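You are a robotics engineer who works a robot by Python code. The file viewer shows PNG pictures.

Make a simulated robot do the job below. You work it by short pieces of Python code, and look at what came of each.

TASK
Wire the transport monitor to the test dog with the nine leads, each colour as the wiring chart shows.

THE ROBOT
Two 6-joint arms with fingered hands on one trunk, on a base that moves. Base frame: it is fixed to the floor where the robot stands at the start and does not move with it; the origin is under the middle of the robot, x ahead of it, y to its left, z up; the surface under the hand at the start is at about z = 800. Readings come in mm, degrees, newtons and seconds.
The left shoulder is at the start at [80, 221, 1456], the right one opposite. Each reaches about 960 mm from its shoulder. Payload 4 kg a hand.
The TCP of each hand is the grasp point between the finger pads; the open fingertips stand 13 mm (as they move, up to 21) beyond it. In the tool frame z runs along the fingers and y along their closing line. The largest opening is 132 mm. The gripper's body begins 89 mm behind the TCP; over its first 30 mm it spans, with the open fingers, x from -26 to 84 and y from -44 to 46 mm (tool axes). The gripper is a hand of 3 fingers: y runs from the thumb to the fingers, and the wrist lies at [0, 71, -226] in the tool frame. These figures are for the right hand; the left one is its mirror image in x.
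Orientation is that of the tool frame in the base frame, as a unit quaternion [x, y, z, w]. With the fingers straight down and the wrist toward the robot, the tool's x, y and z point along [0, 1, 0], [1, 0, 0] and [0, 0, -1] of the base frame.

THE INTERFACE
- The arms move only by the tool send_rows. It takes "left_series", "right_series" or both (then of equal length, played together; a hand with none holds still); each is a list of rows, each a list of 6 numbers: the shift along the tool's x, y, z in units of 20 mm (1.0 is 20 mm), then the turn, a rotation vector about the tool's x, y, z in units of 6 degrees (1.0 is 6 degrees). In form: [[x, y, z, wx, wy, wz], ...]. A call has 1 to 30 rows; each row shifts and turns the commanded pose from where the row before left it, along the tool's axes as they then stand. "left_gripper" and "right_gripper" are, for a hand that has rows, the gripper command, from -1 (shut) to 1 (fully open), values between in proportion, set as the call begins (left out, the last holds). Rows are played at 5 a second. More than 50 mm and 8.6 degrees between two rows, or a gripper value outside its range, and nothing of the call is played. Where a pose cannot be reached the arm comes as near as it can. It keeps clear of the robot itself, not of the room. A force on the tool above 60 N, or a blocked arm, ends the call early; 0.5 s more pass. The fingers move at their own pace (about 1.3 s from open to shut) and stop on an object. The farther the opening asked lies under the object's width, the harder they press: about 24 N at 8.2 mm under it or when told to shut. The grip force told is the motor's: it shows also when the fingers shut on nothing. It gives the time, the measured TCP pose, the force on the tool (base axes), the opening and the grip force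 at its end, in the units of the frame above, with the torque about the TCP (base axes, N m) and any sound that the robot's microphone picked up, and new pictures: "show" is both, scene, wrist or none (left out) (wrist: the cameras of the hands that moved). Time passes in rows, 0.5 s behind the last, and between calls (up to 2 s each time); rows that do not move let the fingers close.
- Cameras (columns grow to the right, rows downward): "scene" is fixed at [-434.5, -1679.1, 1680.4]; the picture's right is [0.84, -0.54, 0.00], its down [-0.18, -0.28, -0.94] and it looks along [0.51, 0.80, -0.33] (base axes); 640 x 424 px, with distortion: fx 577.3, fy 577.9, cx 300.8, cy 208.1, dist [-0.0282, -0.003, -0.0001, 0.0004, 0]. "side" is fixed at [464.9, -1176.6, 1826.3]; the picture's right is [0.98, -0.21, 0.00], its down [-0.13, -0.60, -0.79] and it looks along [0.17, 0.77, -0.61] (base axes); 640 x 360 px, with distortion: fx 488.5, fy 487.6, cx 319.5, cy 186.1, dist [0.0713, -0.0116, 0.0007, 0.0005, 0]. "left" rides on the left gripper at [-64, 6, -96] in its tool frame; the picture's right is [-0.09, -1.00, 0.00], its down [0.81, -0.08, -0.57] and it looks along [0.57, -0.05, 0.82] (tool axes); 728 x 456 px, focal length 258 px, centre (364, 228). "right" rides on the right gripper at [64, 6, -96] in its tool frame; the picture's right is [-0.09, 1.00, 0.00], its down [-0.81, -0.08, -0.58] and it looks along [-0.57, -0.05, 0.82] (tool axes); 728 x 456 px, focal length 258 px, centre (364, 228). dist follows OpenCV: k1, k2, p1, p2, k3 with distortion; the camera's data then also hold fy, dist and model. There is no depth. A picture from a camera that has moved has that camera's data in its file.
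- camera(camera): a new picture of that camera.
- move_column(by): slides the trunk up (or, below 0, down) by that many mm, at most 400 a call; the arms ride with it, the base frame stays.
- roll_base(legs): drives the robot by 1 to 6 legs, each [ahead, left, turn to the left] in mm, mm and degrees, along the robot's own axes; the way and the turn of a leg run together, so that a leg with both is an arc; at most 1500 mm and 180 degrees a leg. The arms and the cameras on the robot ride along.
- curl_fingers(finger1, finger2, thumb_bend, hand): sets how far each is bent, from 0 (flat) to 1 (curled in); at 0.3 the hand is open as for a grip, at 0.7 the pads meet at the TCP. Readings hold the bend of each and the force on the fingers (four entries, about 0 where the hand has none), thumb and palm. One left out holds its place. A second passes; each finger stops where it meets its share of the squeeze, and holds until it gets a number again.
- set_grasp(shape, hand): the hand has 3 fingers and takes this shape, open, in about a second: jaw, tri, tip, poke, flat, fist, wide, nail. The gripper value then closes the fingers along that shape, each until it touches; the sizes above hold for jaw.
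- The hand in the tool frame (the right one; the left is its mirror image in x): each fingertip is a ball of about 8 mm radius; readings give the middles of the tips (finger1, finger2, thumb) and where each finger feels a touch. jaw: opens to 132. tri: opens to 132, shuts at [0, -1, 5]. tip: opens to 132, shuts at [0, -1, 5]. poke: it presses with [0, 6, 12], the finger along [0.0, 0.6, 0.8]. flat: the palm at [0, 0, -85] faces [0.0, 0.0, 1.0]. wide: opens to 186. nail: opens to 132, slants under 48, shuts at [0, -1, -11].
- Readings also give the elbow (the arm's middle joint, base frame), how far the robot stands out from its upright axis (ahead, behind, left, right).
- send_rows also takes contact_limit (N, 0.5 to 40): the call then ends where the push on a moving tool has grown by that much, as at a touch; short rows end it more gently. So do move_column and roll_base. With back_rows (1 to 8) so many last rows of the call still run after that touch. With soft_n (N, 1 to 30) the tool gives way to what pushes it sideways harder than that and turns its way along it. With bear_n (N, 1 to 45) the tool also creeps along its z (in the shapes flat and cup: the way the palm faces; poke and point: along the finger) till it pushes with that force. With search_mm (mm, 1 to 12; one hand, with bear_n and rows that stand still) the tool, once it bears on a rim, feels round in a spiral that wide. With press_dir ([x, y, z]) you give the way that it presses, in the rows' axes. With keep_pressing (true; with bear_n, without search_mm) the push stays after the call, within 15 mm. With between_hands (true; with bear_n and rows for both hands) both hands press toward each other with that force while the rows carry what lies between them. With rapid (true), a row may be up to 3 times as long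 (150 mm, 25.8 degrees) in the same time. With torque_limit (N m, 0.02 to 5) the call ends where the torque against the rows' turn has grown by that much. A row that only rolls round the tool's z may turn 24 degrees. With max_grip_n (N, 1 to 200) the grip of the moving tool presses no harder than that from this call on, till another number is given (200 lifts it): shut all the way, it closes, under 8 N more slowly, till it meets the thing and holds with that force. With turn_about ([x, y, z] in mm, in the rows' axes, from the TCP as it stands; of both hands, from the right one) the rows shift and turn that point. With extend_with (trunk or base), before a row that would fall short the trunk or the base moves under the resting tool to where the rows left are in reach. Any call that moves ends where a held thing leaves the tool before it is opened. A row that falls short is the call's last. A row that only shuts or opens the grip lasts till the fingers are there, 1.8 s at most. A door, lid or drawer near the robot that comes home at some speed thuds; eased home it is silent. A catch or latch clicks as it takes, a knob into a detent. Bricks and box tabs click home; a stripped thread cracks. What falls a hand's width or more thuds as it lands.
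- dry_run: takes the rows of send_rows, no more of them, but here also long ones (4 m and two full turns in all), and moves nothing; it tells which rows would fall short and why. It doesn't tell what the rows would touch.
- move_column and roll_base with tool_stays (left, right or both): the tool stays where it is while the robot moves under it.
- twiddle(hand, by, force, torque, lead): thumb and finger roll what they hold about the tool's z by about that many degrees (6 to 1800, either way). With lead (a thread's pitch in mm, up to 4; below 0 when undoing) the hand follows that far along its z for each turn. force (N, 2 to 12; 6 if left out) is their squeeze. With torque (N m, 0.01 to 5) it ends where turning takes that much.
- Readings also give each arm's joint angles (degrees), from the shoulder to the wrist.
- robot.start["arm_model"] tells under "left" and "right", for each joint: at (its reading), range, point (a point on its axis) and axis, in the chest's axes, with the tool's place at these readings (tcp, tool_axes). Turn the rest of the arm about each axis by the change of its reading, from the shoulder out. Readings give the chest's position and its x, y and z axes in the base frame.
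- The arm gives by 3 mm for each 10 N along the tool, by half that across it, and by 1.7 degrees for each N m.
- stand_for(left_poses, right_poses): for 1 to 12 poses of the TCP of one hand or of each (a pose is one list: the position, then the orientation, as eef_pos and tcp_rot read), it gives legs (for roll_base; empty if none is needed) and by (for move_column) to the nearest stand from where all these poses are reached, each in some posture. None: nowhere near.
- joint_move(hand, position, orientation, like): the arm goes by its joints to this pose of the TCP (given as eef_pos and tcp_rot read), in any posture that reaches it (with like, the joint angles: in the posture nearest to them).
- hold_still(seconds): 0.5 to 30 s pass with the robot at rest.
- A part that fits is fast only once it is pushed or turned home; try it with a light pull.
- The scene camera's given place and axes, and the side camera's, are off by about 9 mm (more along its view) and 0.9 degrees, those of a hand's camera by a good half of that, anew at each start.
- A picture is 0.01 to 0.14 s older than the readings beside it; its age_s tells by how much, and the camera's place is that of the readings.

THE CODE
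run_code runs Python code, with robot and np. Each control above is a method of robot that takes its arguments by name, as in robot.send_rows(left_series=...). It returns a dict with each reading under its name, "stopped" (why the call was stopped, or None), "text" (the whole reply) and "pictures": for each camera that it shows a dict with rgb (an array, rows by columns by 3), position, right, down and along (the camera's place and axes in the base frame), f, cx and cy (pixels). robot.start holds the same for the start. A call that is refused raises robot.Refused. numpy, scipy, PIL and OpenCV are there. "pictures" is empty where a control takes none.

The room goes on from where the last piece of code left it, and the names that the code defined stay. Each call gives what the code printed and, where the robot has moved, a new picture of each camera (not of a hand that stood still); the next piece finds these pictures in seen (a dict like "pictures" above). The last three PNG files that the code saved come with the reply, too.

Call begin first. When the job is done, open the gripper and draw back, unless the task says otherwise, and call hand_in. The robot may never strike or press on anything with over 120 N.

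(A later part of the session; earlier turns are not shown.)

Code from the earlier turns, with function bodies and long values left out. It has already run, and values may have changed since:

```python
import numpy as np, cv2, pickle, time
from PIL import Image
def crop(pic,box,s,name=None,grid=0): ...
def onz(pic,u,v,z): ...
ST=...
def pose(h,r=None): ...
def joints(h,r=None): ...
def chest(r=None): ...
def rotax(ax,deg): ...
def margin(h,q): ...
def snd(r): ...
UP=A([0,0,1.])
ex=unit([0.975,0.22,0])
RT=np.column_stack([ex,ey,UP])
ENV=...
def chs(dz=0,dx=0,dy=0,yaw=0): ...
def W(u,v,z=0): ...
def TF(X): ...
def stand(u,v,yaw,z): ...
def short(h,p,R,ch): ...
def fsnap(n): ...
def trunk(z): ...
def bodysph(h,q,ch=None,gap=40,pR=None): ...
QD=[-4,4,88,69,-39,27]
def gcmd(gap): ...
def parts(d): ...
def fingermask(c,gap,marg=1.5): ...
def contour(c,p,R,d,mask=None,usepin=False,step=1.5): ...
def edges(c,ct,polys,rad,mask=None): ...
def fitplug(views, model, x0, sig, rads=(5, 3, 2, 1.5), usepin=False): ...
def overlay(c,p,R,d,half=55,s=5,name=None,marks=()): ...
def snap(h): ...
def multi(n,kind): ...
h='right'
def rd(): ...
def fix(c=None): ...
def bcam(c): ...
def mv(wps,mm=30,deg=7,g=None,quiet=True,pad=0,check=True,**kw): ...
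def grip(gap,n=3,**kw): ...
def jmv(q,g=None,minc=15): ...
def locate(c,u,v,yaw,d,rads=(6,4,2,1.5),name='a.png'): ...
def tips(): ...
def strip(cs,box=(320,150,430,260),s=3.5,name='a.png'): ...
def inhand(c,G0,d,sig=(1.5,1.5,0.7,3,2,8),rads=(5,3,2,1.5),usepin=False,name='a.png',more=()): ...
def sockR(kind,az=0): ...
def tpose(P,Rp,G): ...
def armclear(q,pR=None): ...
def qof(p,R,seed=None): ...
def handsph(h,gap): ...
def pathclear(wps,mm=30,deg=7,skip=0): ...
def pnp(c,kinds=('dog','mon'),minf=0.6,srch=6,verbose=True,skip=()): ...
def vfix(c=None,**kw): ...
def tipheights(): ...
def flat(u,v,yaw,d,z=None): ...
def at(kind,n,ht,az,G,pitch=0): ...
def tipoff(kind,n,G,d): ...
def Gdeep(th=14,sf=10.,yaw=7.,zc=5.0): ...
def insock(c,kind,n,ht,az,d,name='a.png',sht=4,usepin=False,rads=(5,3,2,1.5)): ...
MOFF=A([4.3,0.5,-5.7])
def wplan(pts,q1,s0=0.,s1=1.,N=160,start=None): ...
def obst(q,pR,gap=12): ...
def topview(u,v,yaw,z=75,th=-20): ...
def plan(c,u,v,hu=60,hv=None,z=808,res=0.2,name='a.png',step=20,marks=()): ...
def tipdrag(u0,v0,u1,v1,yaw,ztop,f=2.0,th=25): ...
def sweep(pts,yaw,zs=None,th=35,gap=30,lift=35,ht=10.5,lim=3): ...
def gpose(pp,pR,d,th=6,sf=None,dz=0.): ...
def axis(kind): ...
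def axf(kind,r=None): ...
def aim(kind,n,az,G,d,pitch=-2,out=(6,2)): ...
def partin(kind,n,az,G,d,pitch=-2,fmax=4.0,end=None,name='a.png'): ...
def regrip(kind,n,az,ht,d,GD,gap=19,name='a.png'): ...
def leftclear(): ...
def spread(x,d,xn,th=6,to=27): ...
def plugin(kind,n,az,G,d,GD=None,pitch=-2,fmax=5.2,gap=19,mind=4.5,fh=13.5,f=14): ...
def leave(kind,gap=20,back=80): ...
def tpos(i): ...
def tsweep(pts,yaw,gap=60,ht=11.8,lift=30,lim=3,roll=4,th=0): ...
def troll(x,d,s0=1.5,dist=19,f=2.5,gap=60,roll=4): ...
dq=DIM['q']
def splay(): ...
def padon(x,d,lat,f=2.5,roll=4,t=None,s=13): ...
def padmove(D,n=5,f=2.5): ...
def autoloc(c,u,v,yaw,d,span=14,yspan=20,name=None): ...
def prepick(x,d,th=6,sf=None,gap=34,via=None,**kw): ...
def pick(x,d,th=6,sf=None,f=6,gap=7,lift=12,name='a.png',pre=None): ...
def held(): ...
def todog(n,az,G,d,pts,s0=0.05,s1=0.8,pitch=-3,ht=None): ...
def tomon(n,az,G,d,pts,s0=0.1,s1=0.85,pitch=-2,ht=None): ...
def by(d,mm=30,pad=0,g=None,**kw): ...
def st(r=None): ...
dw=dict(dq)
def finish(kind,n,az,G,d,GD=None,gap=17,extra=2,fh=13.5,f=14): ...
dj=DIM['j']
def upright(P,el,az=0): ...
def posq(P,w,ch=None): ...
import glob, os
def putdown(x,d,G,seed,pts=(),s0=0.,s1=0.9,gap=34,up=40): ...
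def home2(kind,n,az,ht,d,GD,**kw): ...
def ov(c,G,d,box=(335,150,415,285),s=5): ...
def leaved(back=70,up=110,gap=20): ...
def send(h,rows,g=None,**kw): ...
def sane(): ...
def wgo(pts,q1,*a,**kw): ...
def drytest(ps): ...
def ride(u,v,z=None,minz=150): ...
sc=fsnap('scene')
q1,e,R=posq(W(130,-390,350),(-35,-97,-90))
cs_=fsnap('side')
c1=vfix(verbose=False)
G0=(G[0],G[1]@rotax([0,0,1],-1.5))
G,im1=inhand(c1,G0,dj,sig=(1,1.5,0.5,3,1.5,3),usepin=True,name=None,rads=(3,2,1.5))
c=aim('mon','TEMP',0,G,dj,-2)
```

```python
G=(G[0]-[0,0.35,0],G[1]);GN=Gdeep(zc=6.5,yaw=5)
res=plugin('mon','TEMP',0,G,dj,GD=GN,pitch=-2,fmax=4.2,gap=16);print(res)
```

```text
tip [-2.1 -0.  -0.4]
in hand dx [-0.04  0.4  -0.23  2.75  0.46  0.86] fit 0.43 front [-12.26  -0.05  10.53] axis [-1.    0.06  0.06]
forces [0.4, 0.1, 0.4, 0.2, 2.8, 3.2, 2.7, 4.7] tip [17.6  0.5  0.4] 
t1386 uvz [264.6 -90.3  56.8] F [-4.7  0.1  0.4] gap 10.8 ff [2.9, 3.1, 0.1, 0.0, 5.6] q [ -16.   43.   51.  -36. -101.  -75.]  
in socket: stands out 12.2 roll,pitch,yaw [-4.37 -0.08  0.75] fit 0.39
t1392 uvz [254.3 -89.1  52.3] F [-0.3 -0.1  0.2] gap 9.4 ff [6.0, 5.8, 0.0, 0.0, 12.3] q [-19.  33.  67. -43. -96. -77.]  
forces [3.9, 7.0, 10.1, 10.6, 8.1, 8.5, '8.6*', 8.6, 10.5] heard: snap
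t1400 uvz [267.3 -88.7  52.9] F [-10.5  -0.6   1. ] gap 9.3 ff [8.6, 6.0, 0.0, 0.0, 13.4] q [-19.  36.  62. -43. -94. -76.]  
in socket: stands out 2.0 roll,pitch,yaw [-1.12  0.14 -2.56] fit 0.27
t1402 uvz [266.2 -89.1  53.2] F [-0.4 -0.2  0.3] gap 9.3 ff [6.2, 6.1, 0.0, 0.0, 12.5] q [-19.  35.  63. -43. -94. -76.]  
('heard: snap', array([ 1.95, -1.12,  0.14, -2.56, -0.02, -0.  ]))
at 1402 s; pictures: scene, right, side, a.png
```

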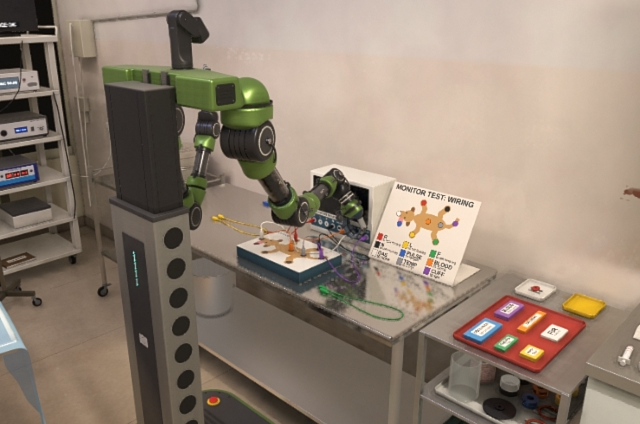

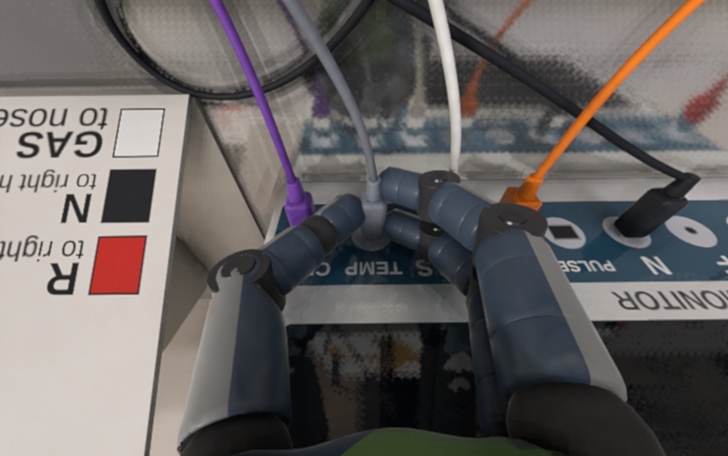

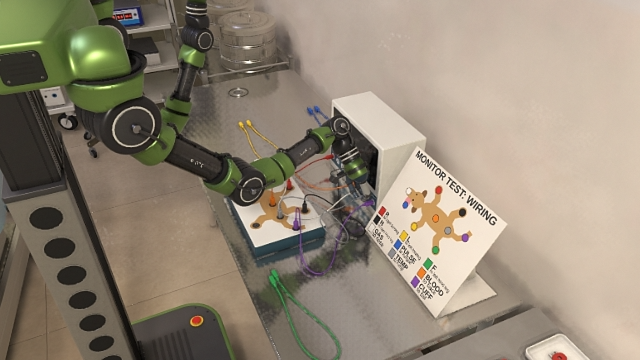

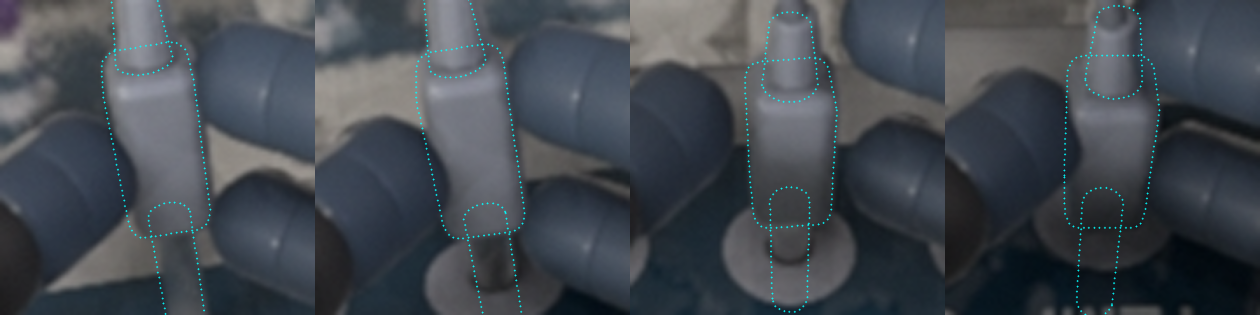

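```python
def press(kind,n,az,d,fmax=13.2):
    a=axis(kind);fs=[];by(a*3.5,mm=2,pad=3);fs.append((round(axf(kind),1),round(float(rd()[0]@a)%100,1)))
    for k in range(7):
        r=by(a*0.9,pad=3);fs.append((round(axf(kind),1),round(float(rd()[0]@a)%100,1),snd(r)))
        if axf(kind)>fmax:break
    print(fs)
    for k in range(4):
        f=axf(kind)
        if abs(f)<1.2:break
        by(-a*f*0.42,mm=3,pad=3)
    st()
press('mon','TEMP',0,dj)
grip(16,5,max_grip_n=200);c=vfix();xs,im=insock(c,'mon','TEMP',1,0,dj,name='a.png')
```

```text
[(6.2, 24.7), (8.6, 27.0, ''), (11.7, 27.2, ''), (13.7, 27.5, '')]
t1408 uvz [266.6 -89.8  53.4] F [ 0.4 -0.4 -0.2] gap 9.2 ff [6.6, 6.1, 0.0, 0.0, 12.3] q [-19.  35.  63. -43. -94. -76.]  
pnp ['mF', 'mN'] shift [-0.8  1.1 -0.5] [-0.01  0.03  0.02] maxres 0.26
in socket: stands out 0.7 roll,pitch,yaw [-7.95  0.18  0.48] fit 0.31
at 1410 s; pictures: scene, right, side, a.png
```

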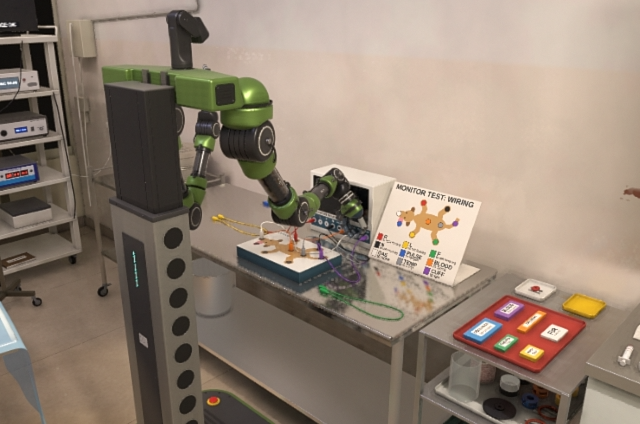

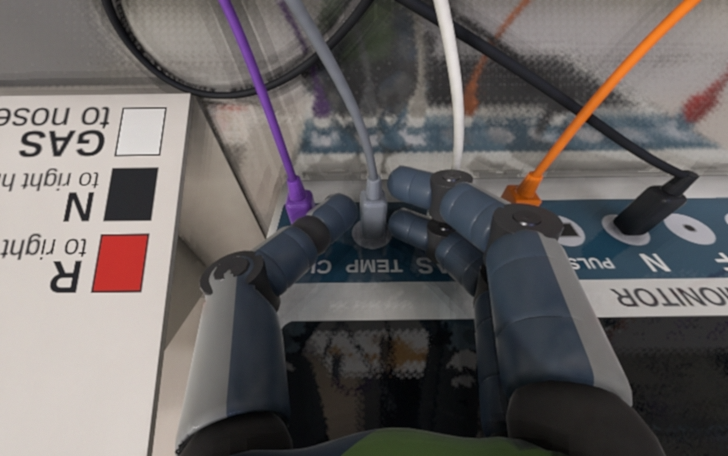

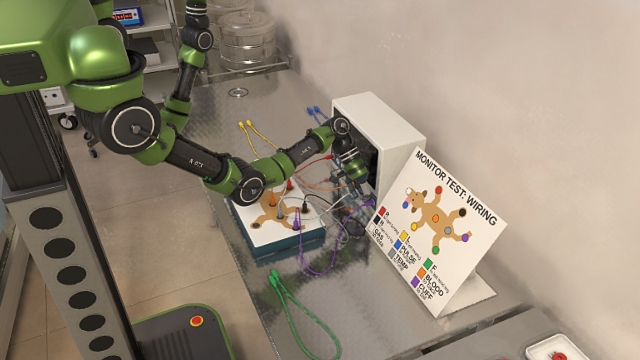

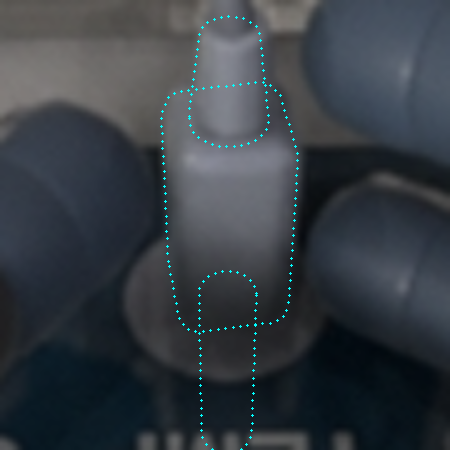

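```python
leave('mon',gap=16);st();cA=snap(h)
print(dq,dw)
for uu in(412,378):
  pp,pR=flat(uu,573,0,dq);gp,gR=gpose(pp,pR,dq)
  for vb in(600,680,750):
    for z in(1200,1230,1260):
        ch=stand(-420,vb,0,z);X=bodysph('left',joints('left'),ch)[0];lc=min((b.d(X[:,:3])-X[:,3]).min() for b in ENV)
        print(uu,vb,z,short(h,gp-MOFF-UP*4,gR,ch)[:40],'left %.0f'%lc)
print(ST.r['stands out'])
```

```text
t1413 uvz [222.1 -89.8 131.7] F [0.7 0.5 0.3] gap 16.6 ff [0.1, 0.0, 0.0, 0.1, 0.1] q [ -20.   30.   84.  -46. -107.  -87.]  
{'L': 26.0, 'W': 12.0, 'H': 12.0, 'r': 0.5, 'pl': 14.0, 'pw': 8.0, 'ph': 11.7, 'r1': 3.8, 'r2': 2.8} {'L': 26.0, 'W': 12.0, 'H': 12.0, 'r': 0.5, 'pl': 14.0, 'pw': 11.7, 'ph': 8.0, 'r1': 3.8, 'r2': 2.8}
412 600 1200 [-13, 69, 18, -4, -48, -163]c147 left 24
412 600 1230  left 45
412 600 1260  left 65
412 680 1200 [-6, 60, 34, 1, -57, -172]c147 left 31
412 680 1230 [-6, 61, 27, 1, -51, -172]c147 left 47
412 680 1260  left 67
412 750 1200  left 70
412 750 1230  left 80
412 750 1260  left 96
378 600 1200 [-13, 54, 47, -4, -63, -164]c132 left 24
378 600 1230 [-13, 54, 43, -4, -59, -163]c147 left 45
378 600 1260 [-13, 54, 37, -5, -53, -163]c147 left 65
378 680 1200 [-6, 51, 54, 1, -66, -171]c120 left 31
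378 680 1230 [-6, 50, 50, 1, -62, -171]c137 left 47
378 680 1260 [-6, 50, 45, 1, -57, -171]c147 left 67
378 750 1200  left 70
378 750 1230  left 80
378 750 1260  left 96
[680.0, 290.0, 485.0, 312.0]
at 1413 s; pictures: scene, right, side
```

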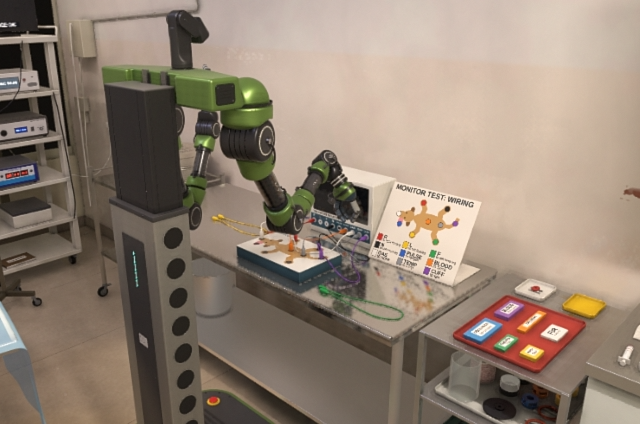

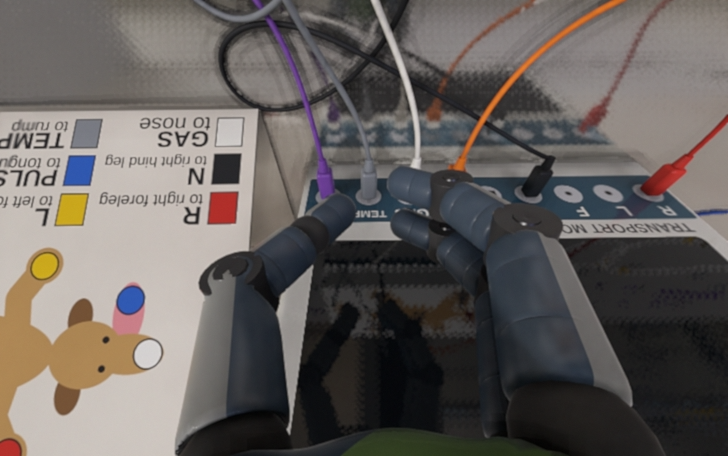

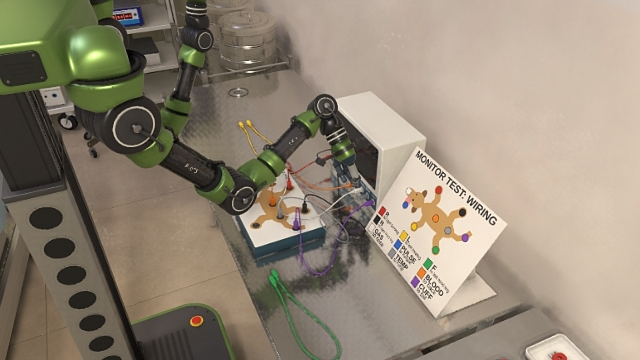

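```python
ST.name='PULSE'
q1,e,R=posq(W(170,-90,300),(-20,-85,-140));print(q1.round(0));wgo([ST.B[0]+UP*100-ex*30],q1,0.1,1,g=gcmd(34),gap=34)
ride(-421,650,1345);st()
p,R=topview(380,540,0,200,-10);q1=qof(p,R,[-10,55,60,-15,-80,-165]);print(q1.round(0));wgo([],q1,gap=34)
print(leftclear(),TF(ST.r['left_elbow']),TF(pose('left')[0]))
c=fix();plan(c,385,540,90,name='a.png',res=0.25)
```

```text
[ -15.   18.  129.  -20.  -85. -140.]
wgo clearance (53.3, 'mon', 'hand10') (64.8, 'plugTEMP', 'elbow43') min|j5| 85 elbow z 1006
base [-421.61  648.91   -0.52]  
t1420 uvz [186.2 540.9 299. ] F [ 0.6 -0.3 -0.5] gap 33.9 ff [0.1, 0.0, 0.0, 0.0, 0.0] q [ -15.   18.  128.  -20.  -85. -140.]  
[ -14.   55.   52.  -17.  -69. -170.]
wgo clearance (144.6, 'table', 'upper48') (287.5, 'plugGAS', 'upper48') min|j5| 69 elbow z 1005
138.53945160937198 [-250.21  909.68  184.6 ] [  13.13 1092.71  661.5 ]
at 1423 s; pictures: scene, right, left, side, a.png
```

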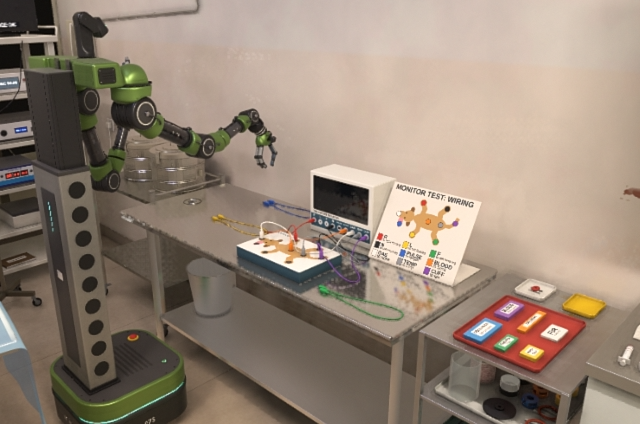

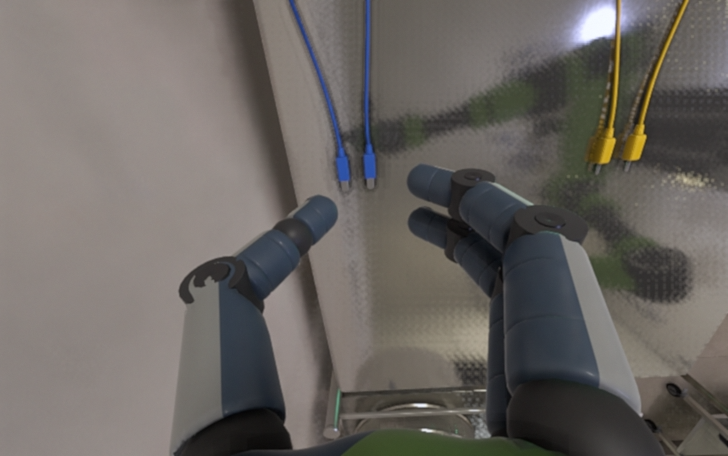

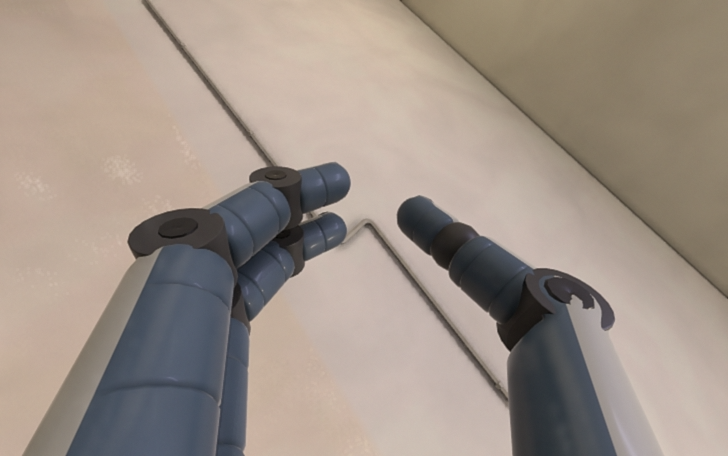

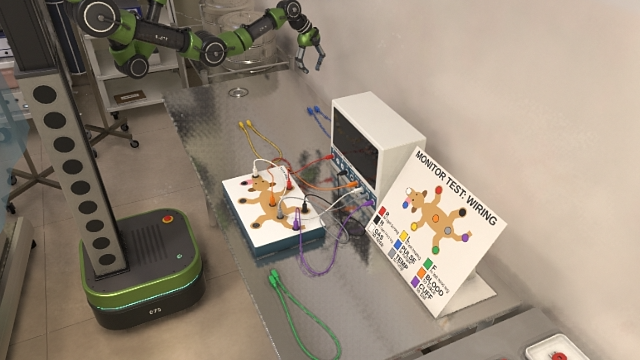

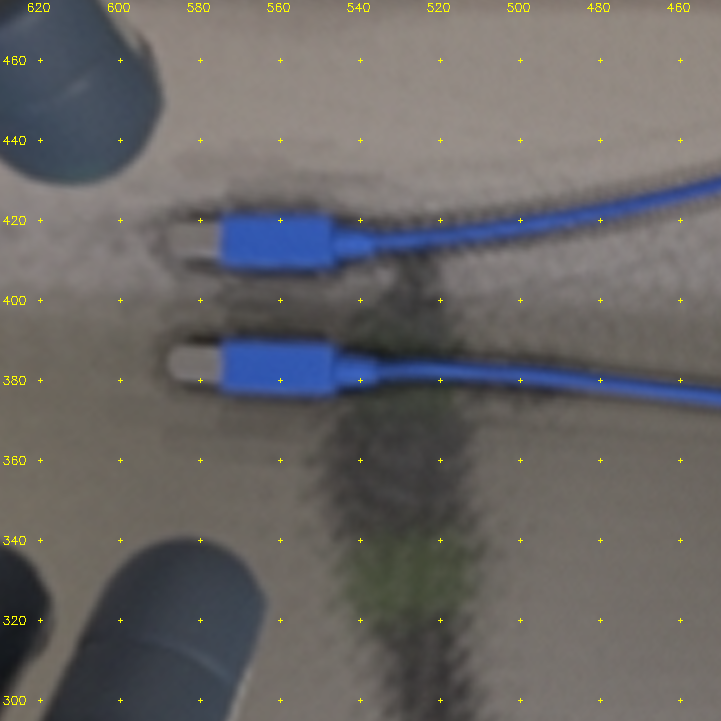

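```python
crop(c,(220,0,400,456),2,name='a.png',grid=20)
for px in((262,30),(283,140),(302,250),(322,360)):print(px,TF(onz(c,*px,798)).round(0))
pp,pR=flat(414.5,574,0,dq);gp,gR=gpose(pp,pR,dq)
for z in(1190,1205,1220):
    ch=chs(z-chest()[0][2]);X=bodysph('left',joints('left'),ch)[0];lc=min((b.d(X[:,:3])-X[:,3]).min() for b in ENV)
    print(z,short(h,gp-MOFF-UP*4,gR,ch)[:40],short(h,gp-MOFF+UP*30,gR,ch)[:40],'left %.0f'%lc)
X,nm=bodysph(h,joints(h),None,26,(gp,gR));print((TF(X[:38,:3])[:,0]+X[:38,3]).max())
```

```text
(262, 30) [477. 419.  -2.]
(283, 140) [481. 523.  -2.]
(302, 250) [488. 671.  -2.]
(322, 360) [498. 898.  -2.]
1190 [-10, 67, 24, -1, -52, -168]c147 [-10, 66, 31, -1, -59, -168]c181 left 16
1205 [-10, 69, 16, -1, -47, -168]c147 [-10, 66, 28, -1, -56, -168]c181 left 27
1220  [-10, 67, 25, -1, -53, -168]c181 left 38
473.6625520469961
at 1423 s; pictures: a.png
```

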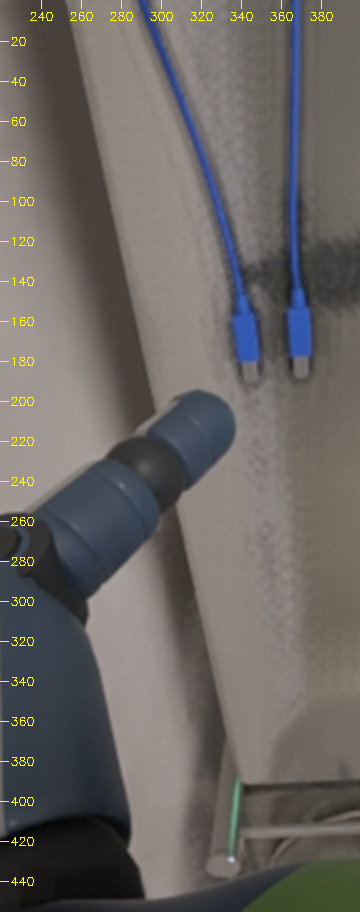

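```python
trunk(1245);ST.B=rd();ST.off=np.zeros(3);print(leftclear())
x=(383,574,0);pp,pR=flat(*x,dq);gp,gR=gpose(pp,pR,dq)
q1=qof(gp+UP*40,gR,[-10,55,50,-2,-62,-168]);print(q1.round(0));wgo([],q1,gap=34)
x,im0=prepick(x,dq,name=None,span=6)
spread(x,dq,(x[0]+31.5,574,0),to=22)
x,im=prepick(x,dq,name=None,span=6);Image.fromarray(np.hstack([im0,im])).save('a.png');st()
```

```text
54.55989234656529
[ -10.   55.   46.   -1.  -62. -168.]
wgo clearance (43.9, 'table', 'hand20') (271.9, 'plugGAS', 'upper48') min|j5| 62 elbow z 1051
match [  0.85 383.5  576.    -2.  ]
plug [383.54 574.22  -2.46] fit 0.27
match [  0.84 383.54 576.22  -1.46]
plug [383.77 574.19  -2.43] fit 0.27
t1432 uvz [382.2 560.5  35.8] F [-0.3  0.1  0.2] gap 33.8 ff [0.0, 0.1, 0.0, 0.0, 0.0] q [ -10.   53.   46.   -3.  -60. -165.]
at 1432 s; pictures: scene, right, left, side, a.png
```

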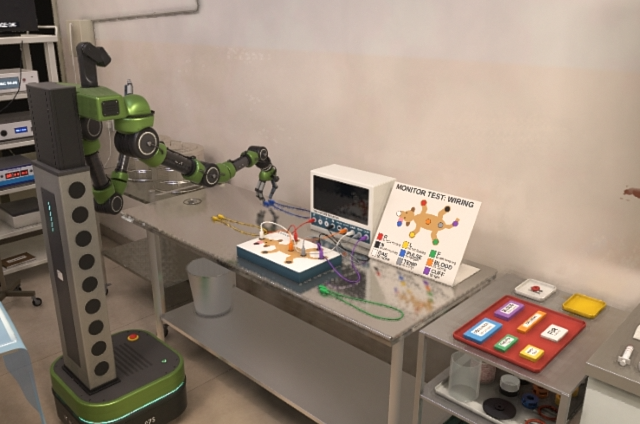

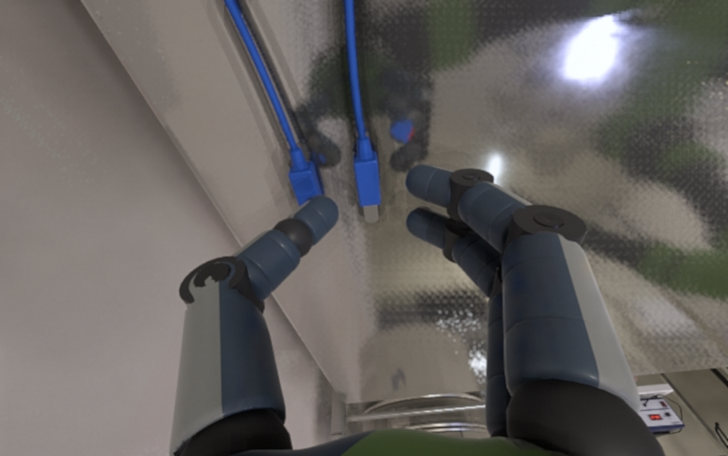

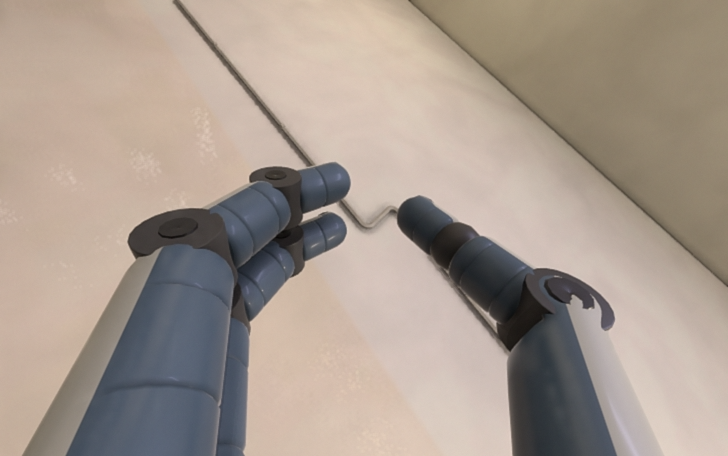

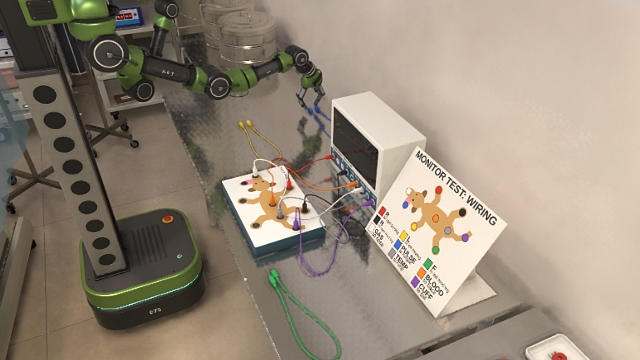

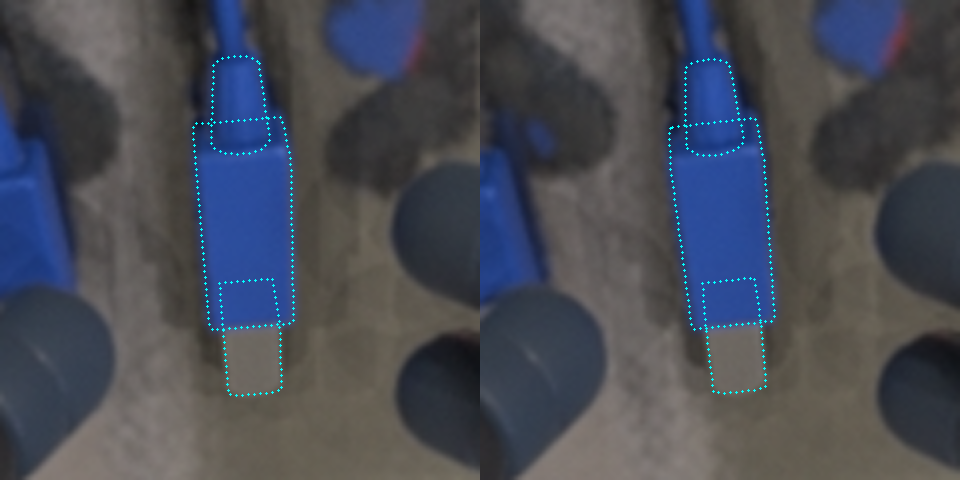

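```python
G=pick(x,dq,pre=im,name='b.png')
q1,e,R=posq(W(240,500,220),(-10,-78,-130));print(q1.round(0),margin(h,q1),(R@G[1][:,0])@RT)
wgo([W(370,555,90)],q1,0.15,1.0,mm=15,deg=4);held();st()
trunk(1345);ST.B=rd();ST.off=np.zeros(3);held()
cs_=fsnap('side');crop(cs_,(180,20,400,240),3.5,name='a.png')
```

```text
t1436 uvz [382.3 561.8  14.1] F [-0.2 -0.6  1.3] gap 19.2 ff [0.0, 0.0, 0.0, 0.0, 0.8] q [ -10.   54.   40.   -3.  -57. -165.] STOP:touch 
touch 0.0 over plan
[0.0, 0.0, 0.1, 0.0, 1.8, 0.0] [None, None, [5.4, -20.1, 14.0]]
in hand dx [-0.54 -0.06  0.12  0.01 -0.02  0.15] fit 0.26 front [-11.86  -0.19  10.77] axis [-0.99  0.    0.1 ]
t1440 uvz [382.1 562.5  24.6] F [ 0.1  0.5 -0.2] gap 9.9 ff [2.2, 2.2, 0.0, 0.0, 4.4] q [ -10.   54.   42.   -3.  -59. -165.]  
   tips [[11.9, 13.1, 4.8], [-11.9, 12.5, 5.4], [-0.8, -14.0, 4.8]] touch [[12.2, 6.1, 4.9], [-10.9, 5.7, 4.3], [-0.6, -6.5, 3.6]] gf 5.9
in hand dx [ 0.    0.32  0.22 -0.08 -0.35 -0.08] fit 0.35 front [-11.89   0.35  10.45] axis [-0.99  0.    0.1 ]
[  -5.   21.  124.  -10.  -78. -130.] 23.364691952767615 [0.4  0.72 0.57]
wgo clearance (30.6, 'table', 'hand0') (230.8, 'plugGAS', 'elbow43') min|j5| 59 elbow z 913
t1444 uvz [240.3 500.8 220.4] F [-0.1  0.1  0.2] gap 9.9 ff [2.4, 2.4, 0.0, 0.0, 5.0] q [  -5.   21.  124.  -10.  -78. -130.]
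at 1446 s; pictures: scene, right, left, side, b.png, a.png
```

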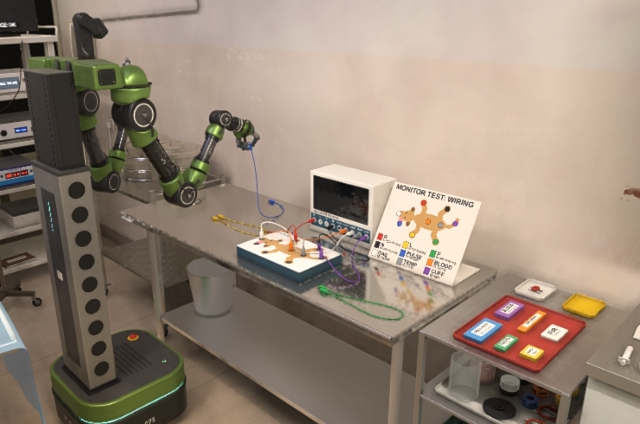

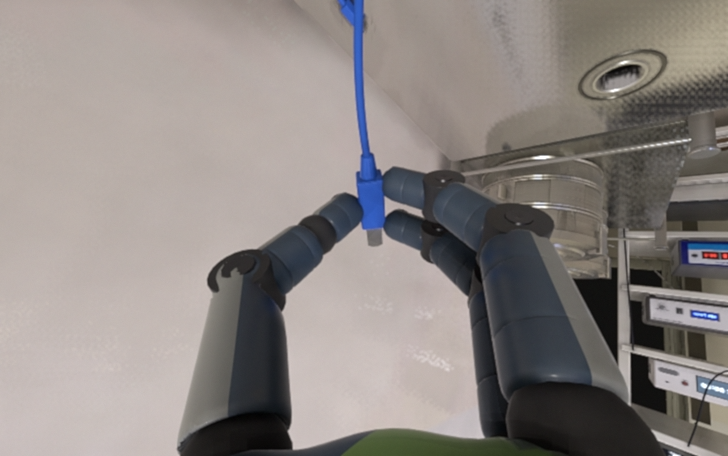

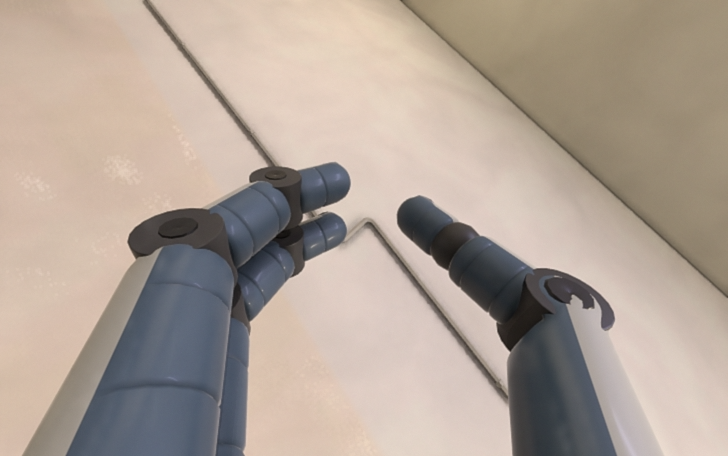

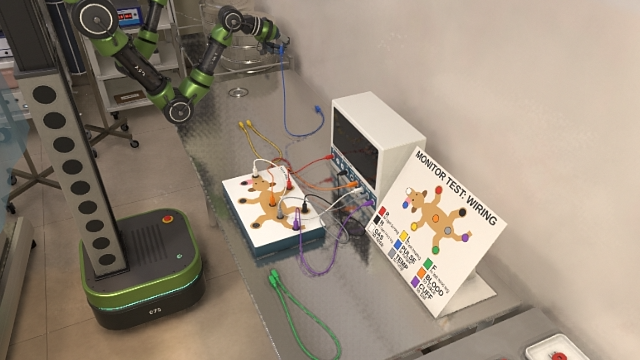

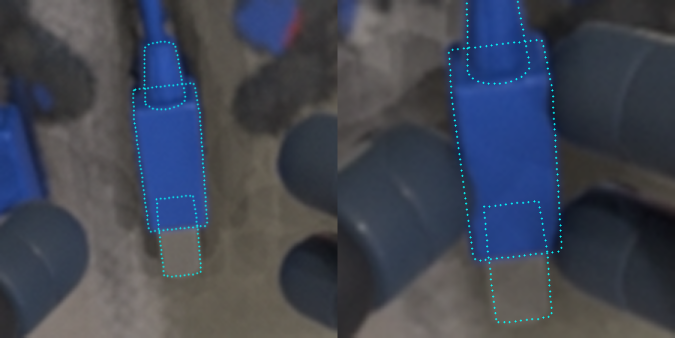

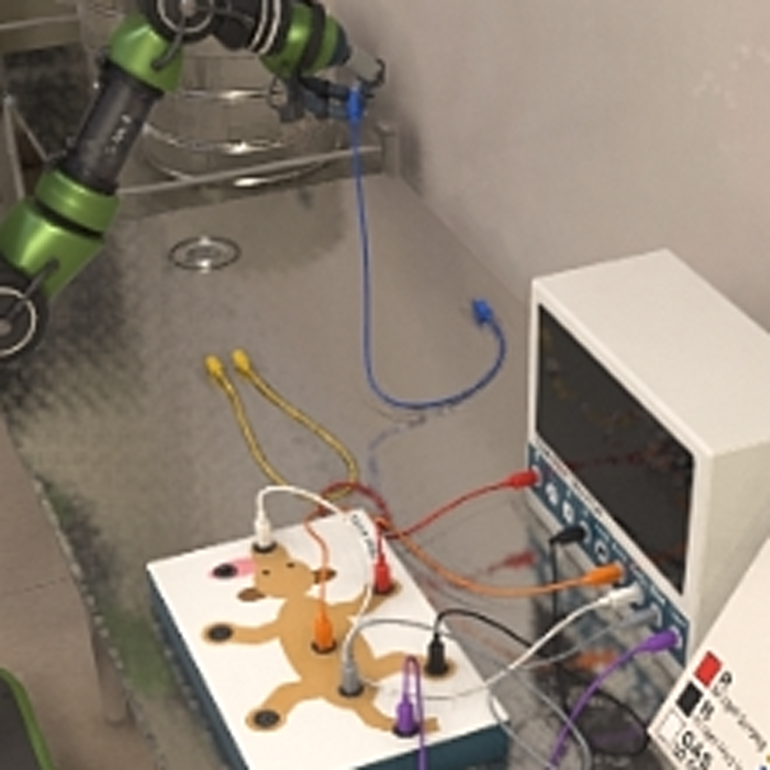

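```python
ride(-612,315);held();st()
p,R=at('dog','PULSE',42,0,G,-3);q1=qof(p,R,QD);print(q1.round(0))
out=wgo([W(0,170,260),p+UP*50],q1,0.0,0.7,dry=True)
ps=[(a,b) for a,b,_ in out[5::7]]+[(p,R),at('dog','PULSE',7,0,G,-2),at('dog','PULSE',0,0,Gdeep())]
pe,Re=ps[-1];ps+=[(pe-Re[:,2]*35,Re),(pe-Re[:,2]*55+UP*60,Re)]
print(drytest(ps))
cs_=fsnap('side');crop(cs_,(180,20,400,240),3.5,name='a.png');os.remove('b.png')
```

```text
base [-614.57  319.4    -0.72]  
t1449 uvz [ 49.1 169.1 321. ] F [ 0.6  0.1 -1. ] gap 9.9 ff [2.6, 2.5, 0.0, 0.0, 4.9] q [  -5.   21.  124.  -10.  -78. -130.]  
[  2. -18. 108.  80. -41.  13.]
wgo clearance (57.1, 'dog', 'hand10') (31.9, 'plugGAS', 'hand20') min|j5| 41 elbow z 968
every row is in reach
right fingertips at the last pose, as now bent (base frame): [[454.0, 108.0, 953.0], [450.0, 104.0, 929.0], [445.0, 129.0, 938.0]]
at 1449 s; pictures: scene, right, left, side, a.png
```

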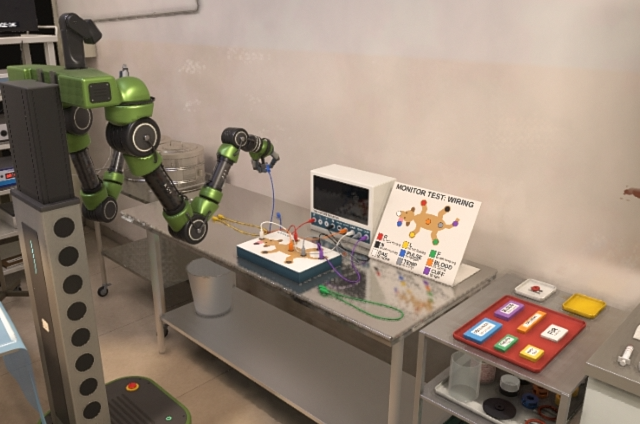

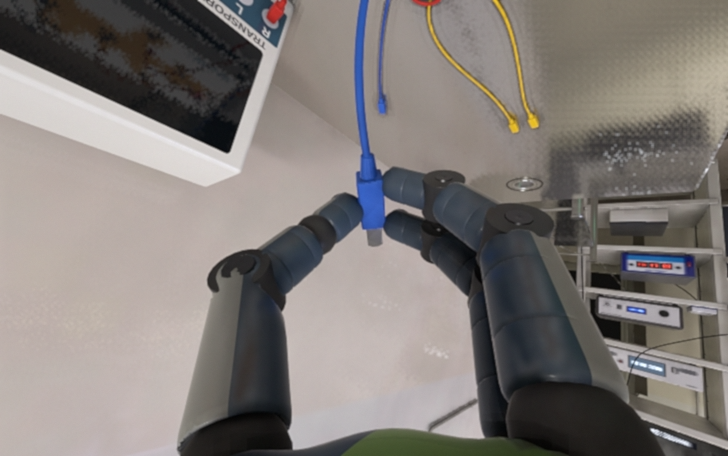

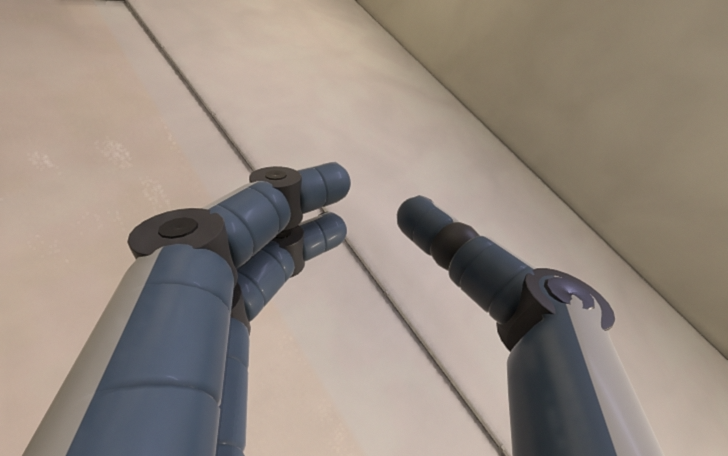

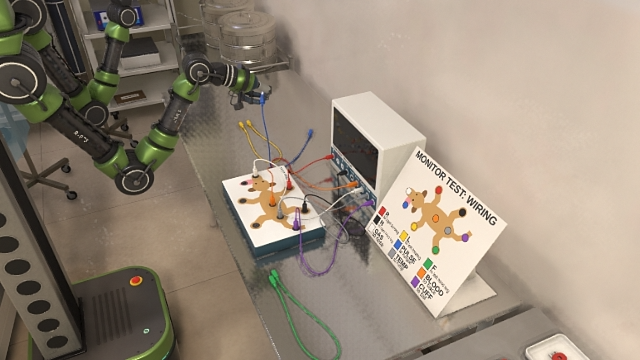

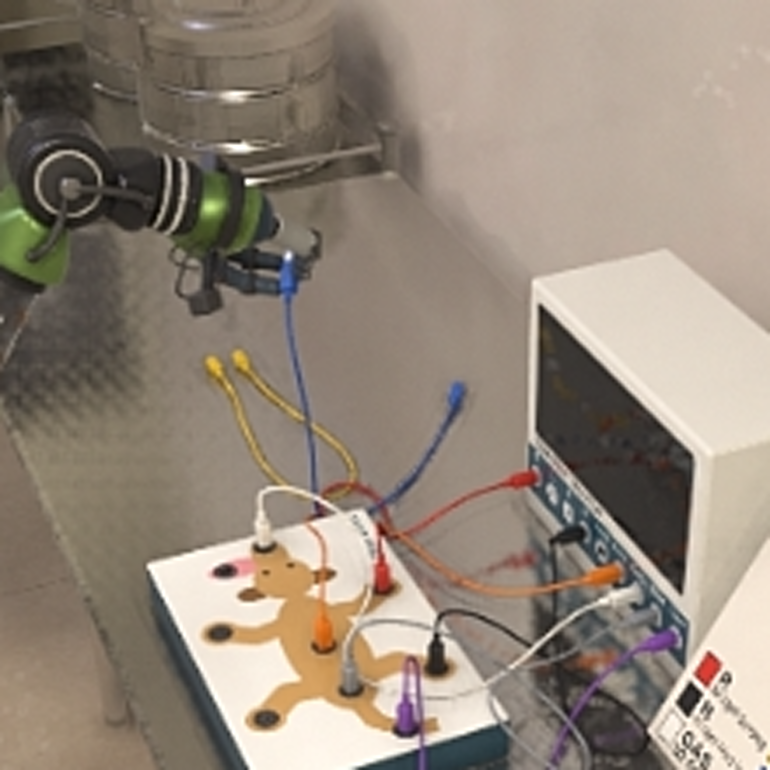

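```python
G=todog('PULSE',0,G,dq,[W(0,170,260)],0.0,0.7,-3)
cs_=fsnap('side');crop(cs_,(180,80,380,260),4,name='b.png');tips()
```

```text
at depth [  3. -18. 102.  87. -41.   4.] {'tips': (0, 'dog'), 'fing': (1, 'dog'), 'body': (38, 'dog'), 'wrist': (73, 'table'), 'fore': (101, 'table'), 'elbow': (307, 'table'), 'upper': (420, 'table')} (34.1, 'plugGAS', 'hand20')
wgo clearance (57.1, 'dog', 'hand10') (31.9, 'plugGAS', 'hand20') min|j5| 41 elbow z 968
t1468 uvz [-47.5 142.9  98.1] F [-0.  -0.3 -0.4] gap 9.8 ff [2.2, 2.3, 0.0, 0.0, 4.4] q [  3. -18. 107.  81. -42.  12.]  
pnp ['dR', 'dN', 'dPULSE', 'dBLOOD', 'dTEMP', 'mR', 'mL', 'mF', 'mN', 'mPULSE', 'mBLOOD', 'mGAS', 'mTEMP', 'mCUFF'] shift [ 0.1 -0.1 -0.9] [ 0.14 -0.02  0.01] maxres 0.31
in hand dx [-0.39 -0.41 -0.24 -0.89 -0.62 -0.26] fit 0.32 front [-11.5   -0.15  10.44] axis [-1.   -0.    0.09]
   tips [[13.0, 12.1, 5.9], [-11.9, 12.5, 5.4], [-0.8, -14.0, 4.8]] touch [[11.1, 5.7, 4.3], [-12.4, 5.6, 4.4], [0.2, -5.9, 4.1]] gf 6.0
at 1468 s; pictures: scene, right, side, a.png, b.png
```

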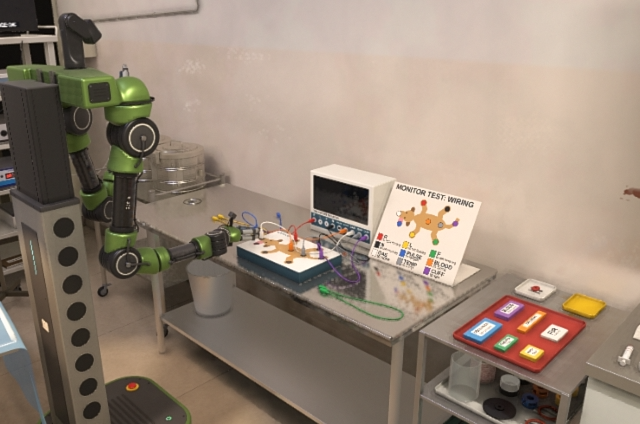

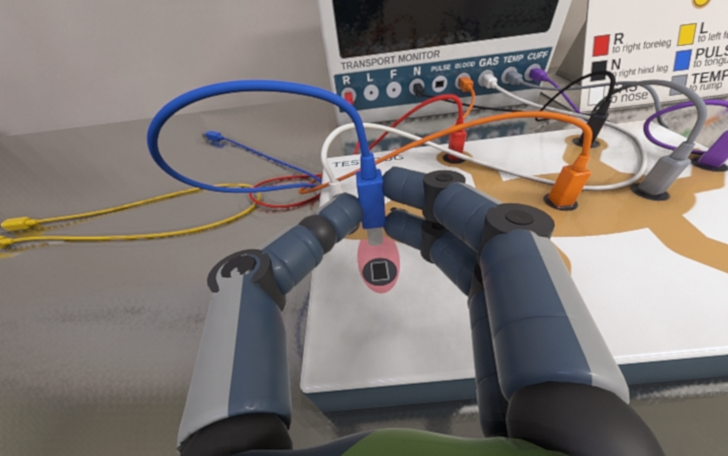

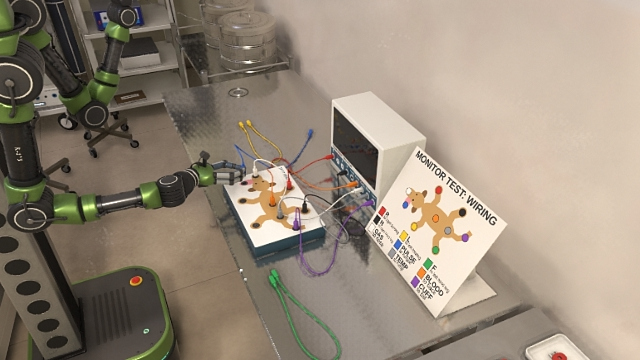

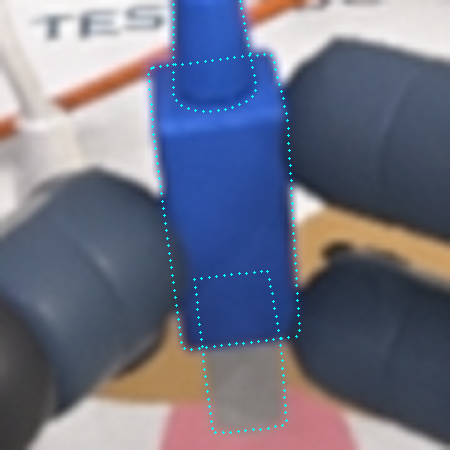

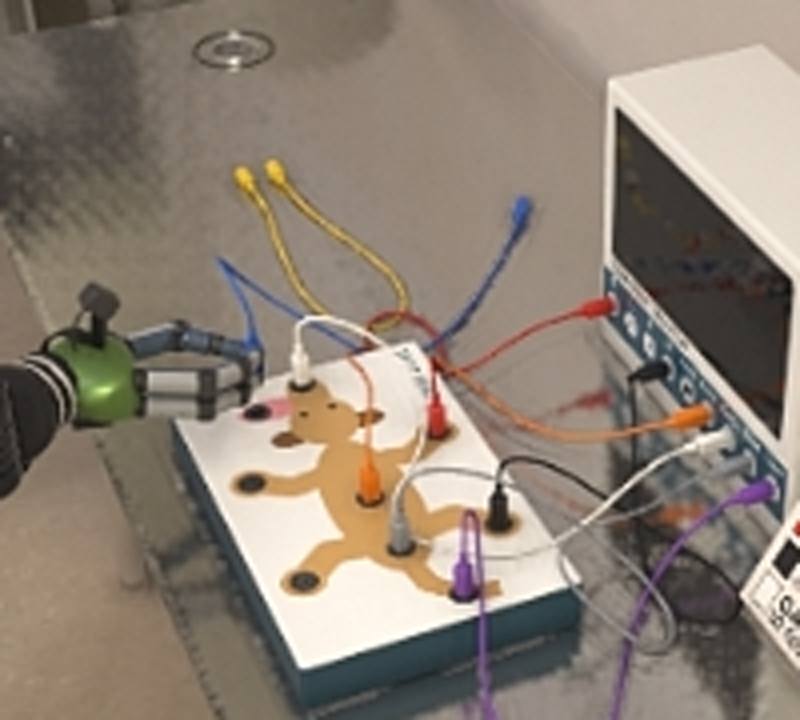

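```python
os.remove('b.png')
res=plugin('dog','PULSE',0,G,dq,pitch=-2,fmax=5.2);print(res)
```

```text
tip [0.2 0.7 2.4]
in hand dx [-0.01  0.04  0.06  1.08 -1.02 -0.98] fit 0.31 front [-11.51  -0.4   10.04] axis [-1.   -0.02  0.07]
forces [-0.1, 3.1, 2.7, 4.5, 4.2] tip [-0.1  0.2 -7.3] 
t1476 uvz [-48.9 140.6  61.5] F [-1.5 -0.3  4.2] gap 10.1 ff [2.3, 3.5, 0.0, 0.0, 5.3] q [  3. -17.  99.  92. -41.  -2.]  
in socket: stands out 7.2 roll,pitch,yaw [-0.18 -1.45 -0.08] fit 0.31
t1483 uvz [-46.4 141.5  72.4] F [0.1 0.5 0.2] gap 7.5 ff [6.0, 5.5, 0.0, 0.0, 13.0] q [  5. -17. 107.  70. -48.  18.]  
forces [2.9, 4.7, 7.1, 9.3, 11.7, '8.2*', 9.4, 11.0] heard: snap
t1490 uvz [-45.  141.3  64.8] F [-1.3  1.5 11. ] gap 7.9 ff [7.1, 6.1, 0.0, 0.1, 14.6] q [  5. -16. 105.  71. -48.  15.]  
in socket: stands out 0.7 roll,pitch,yaw [ 0.55 -0.64 -1.18] fit 0.32
t1493 uvz [-45.9 140.1  66.5] F [-0.5  1.8  0.4] gap 7.9 ff [5.8, 6.2, 0.0, 0.1, 13.8] q [  5. -16. 106.  70. -48.  17.]  
('heard: snap', array([ 0.71,  0.55, -0.64, -1.18,  0.09,  0.02]))
at 1493 s; pictures: scene, right, side, a.png
```

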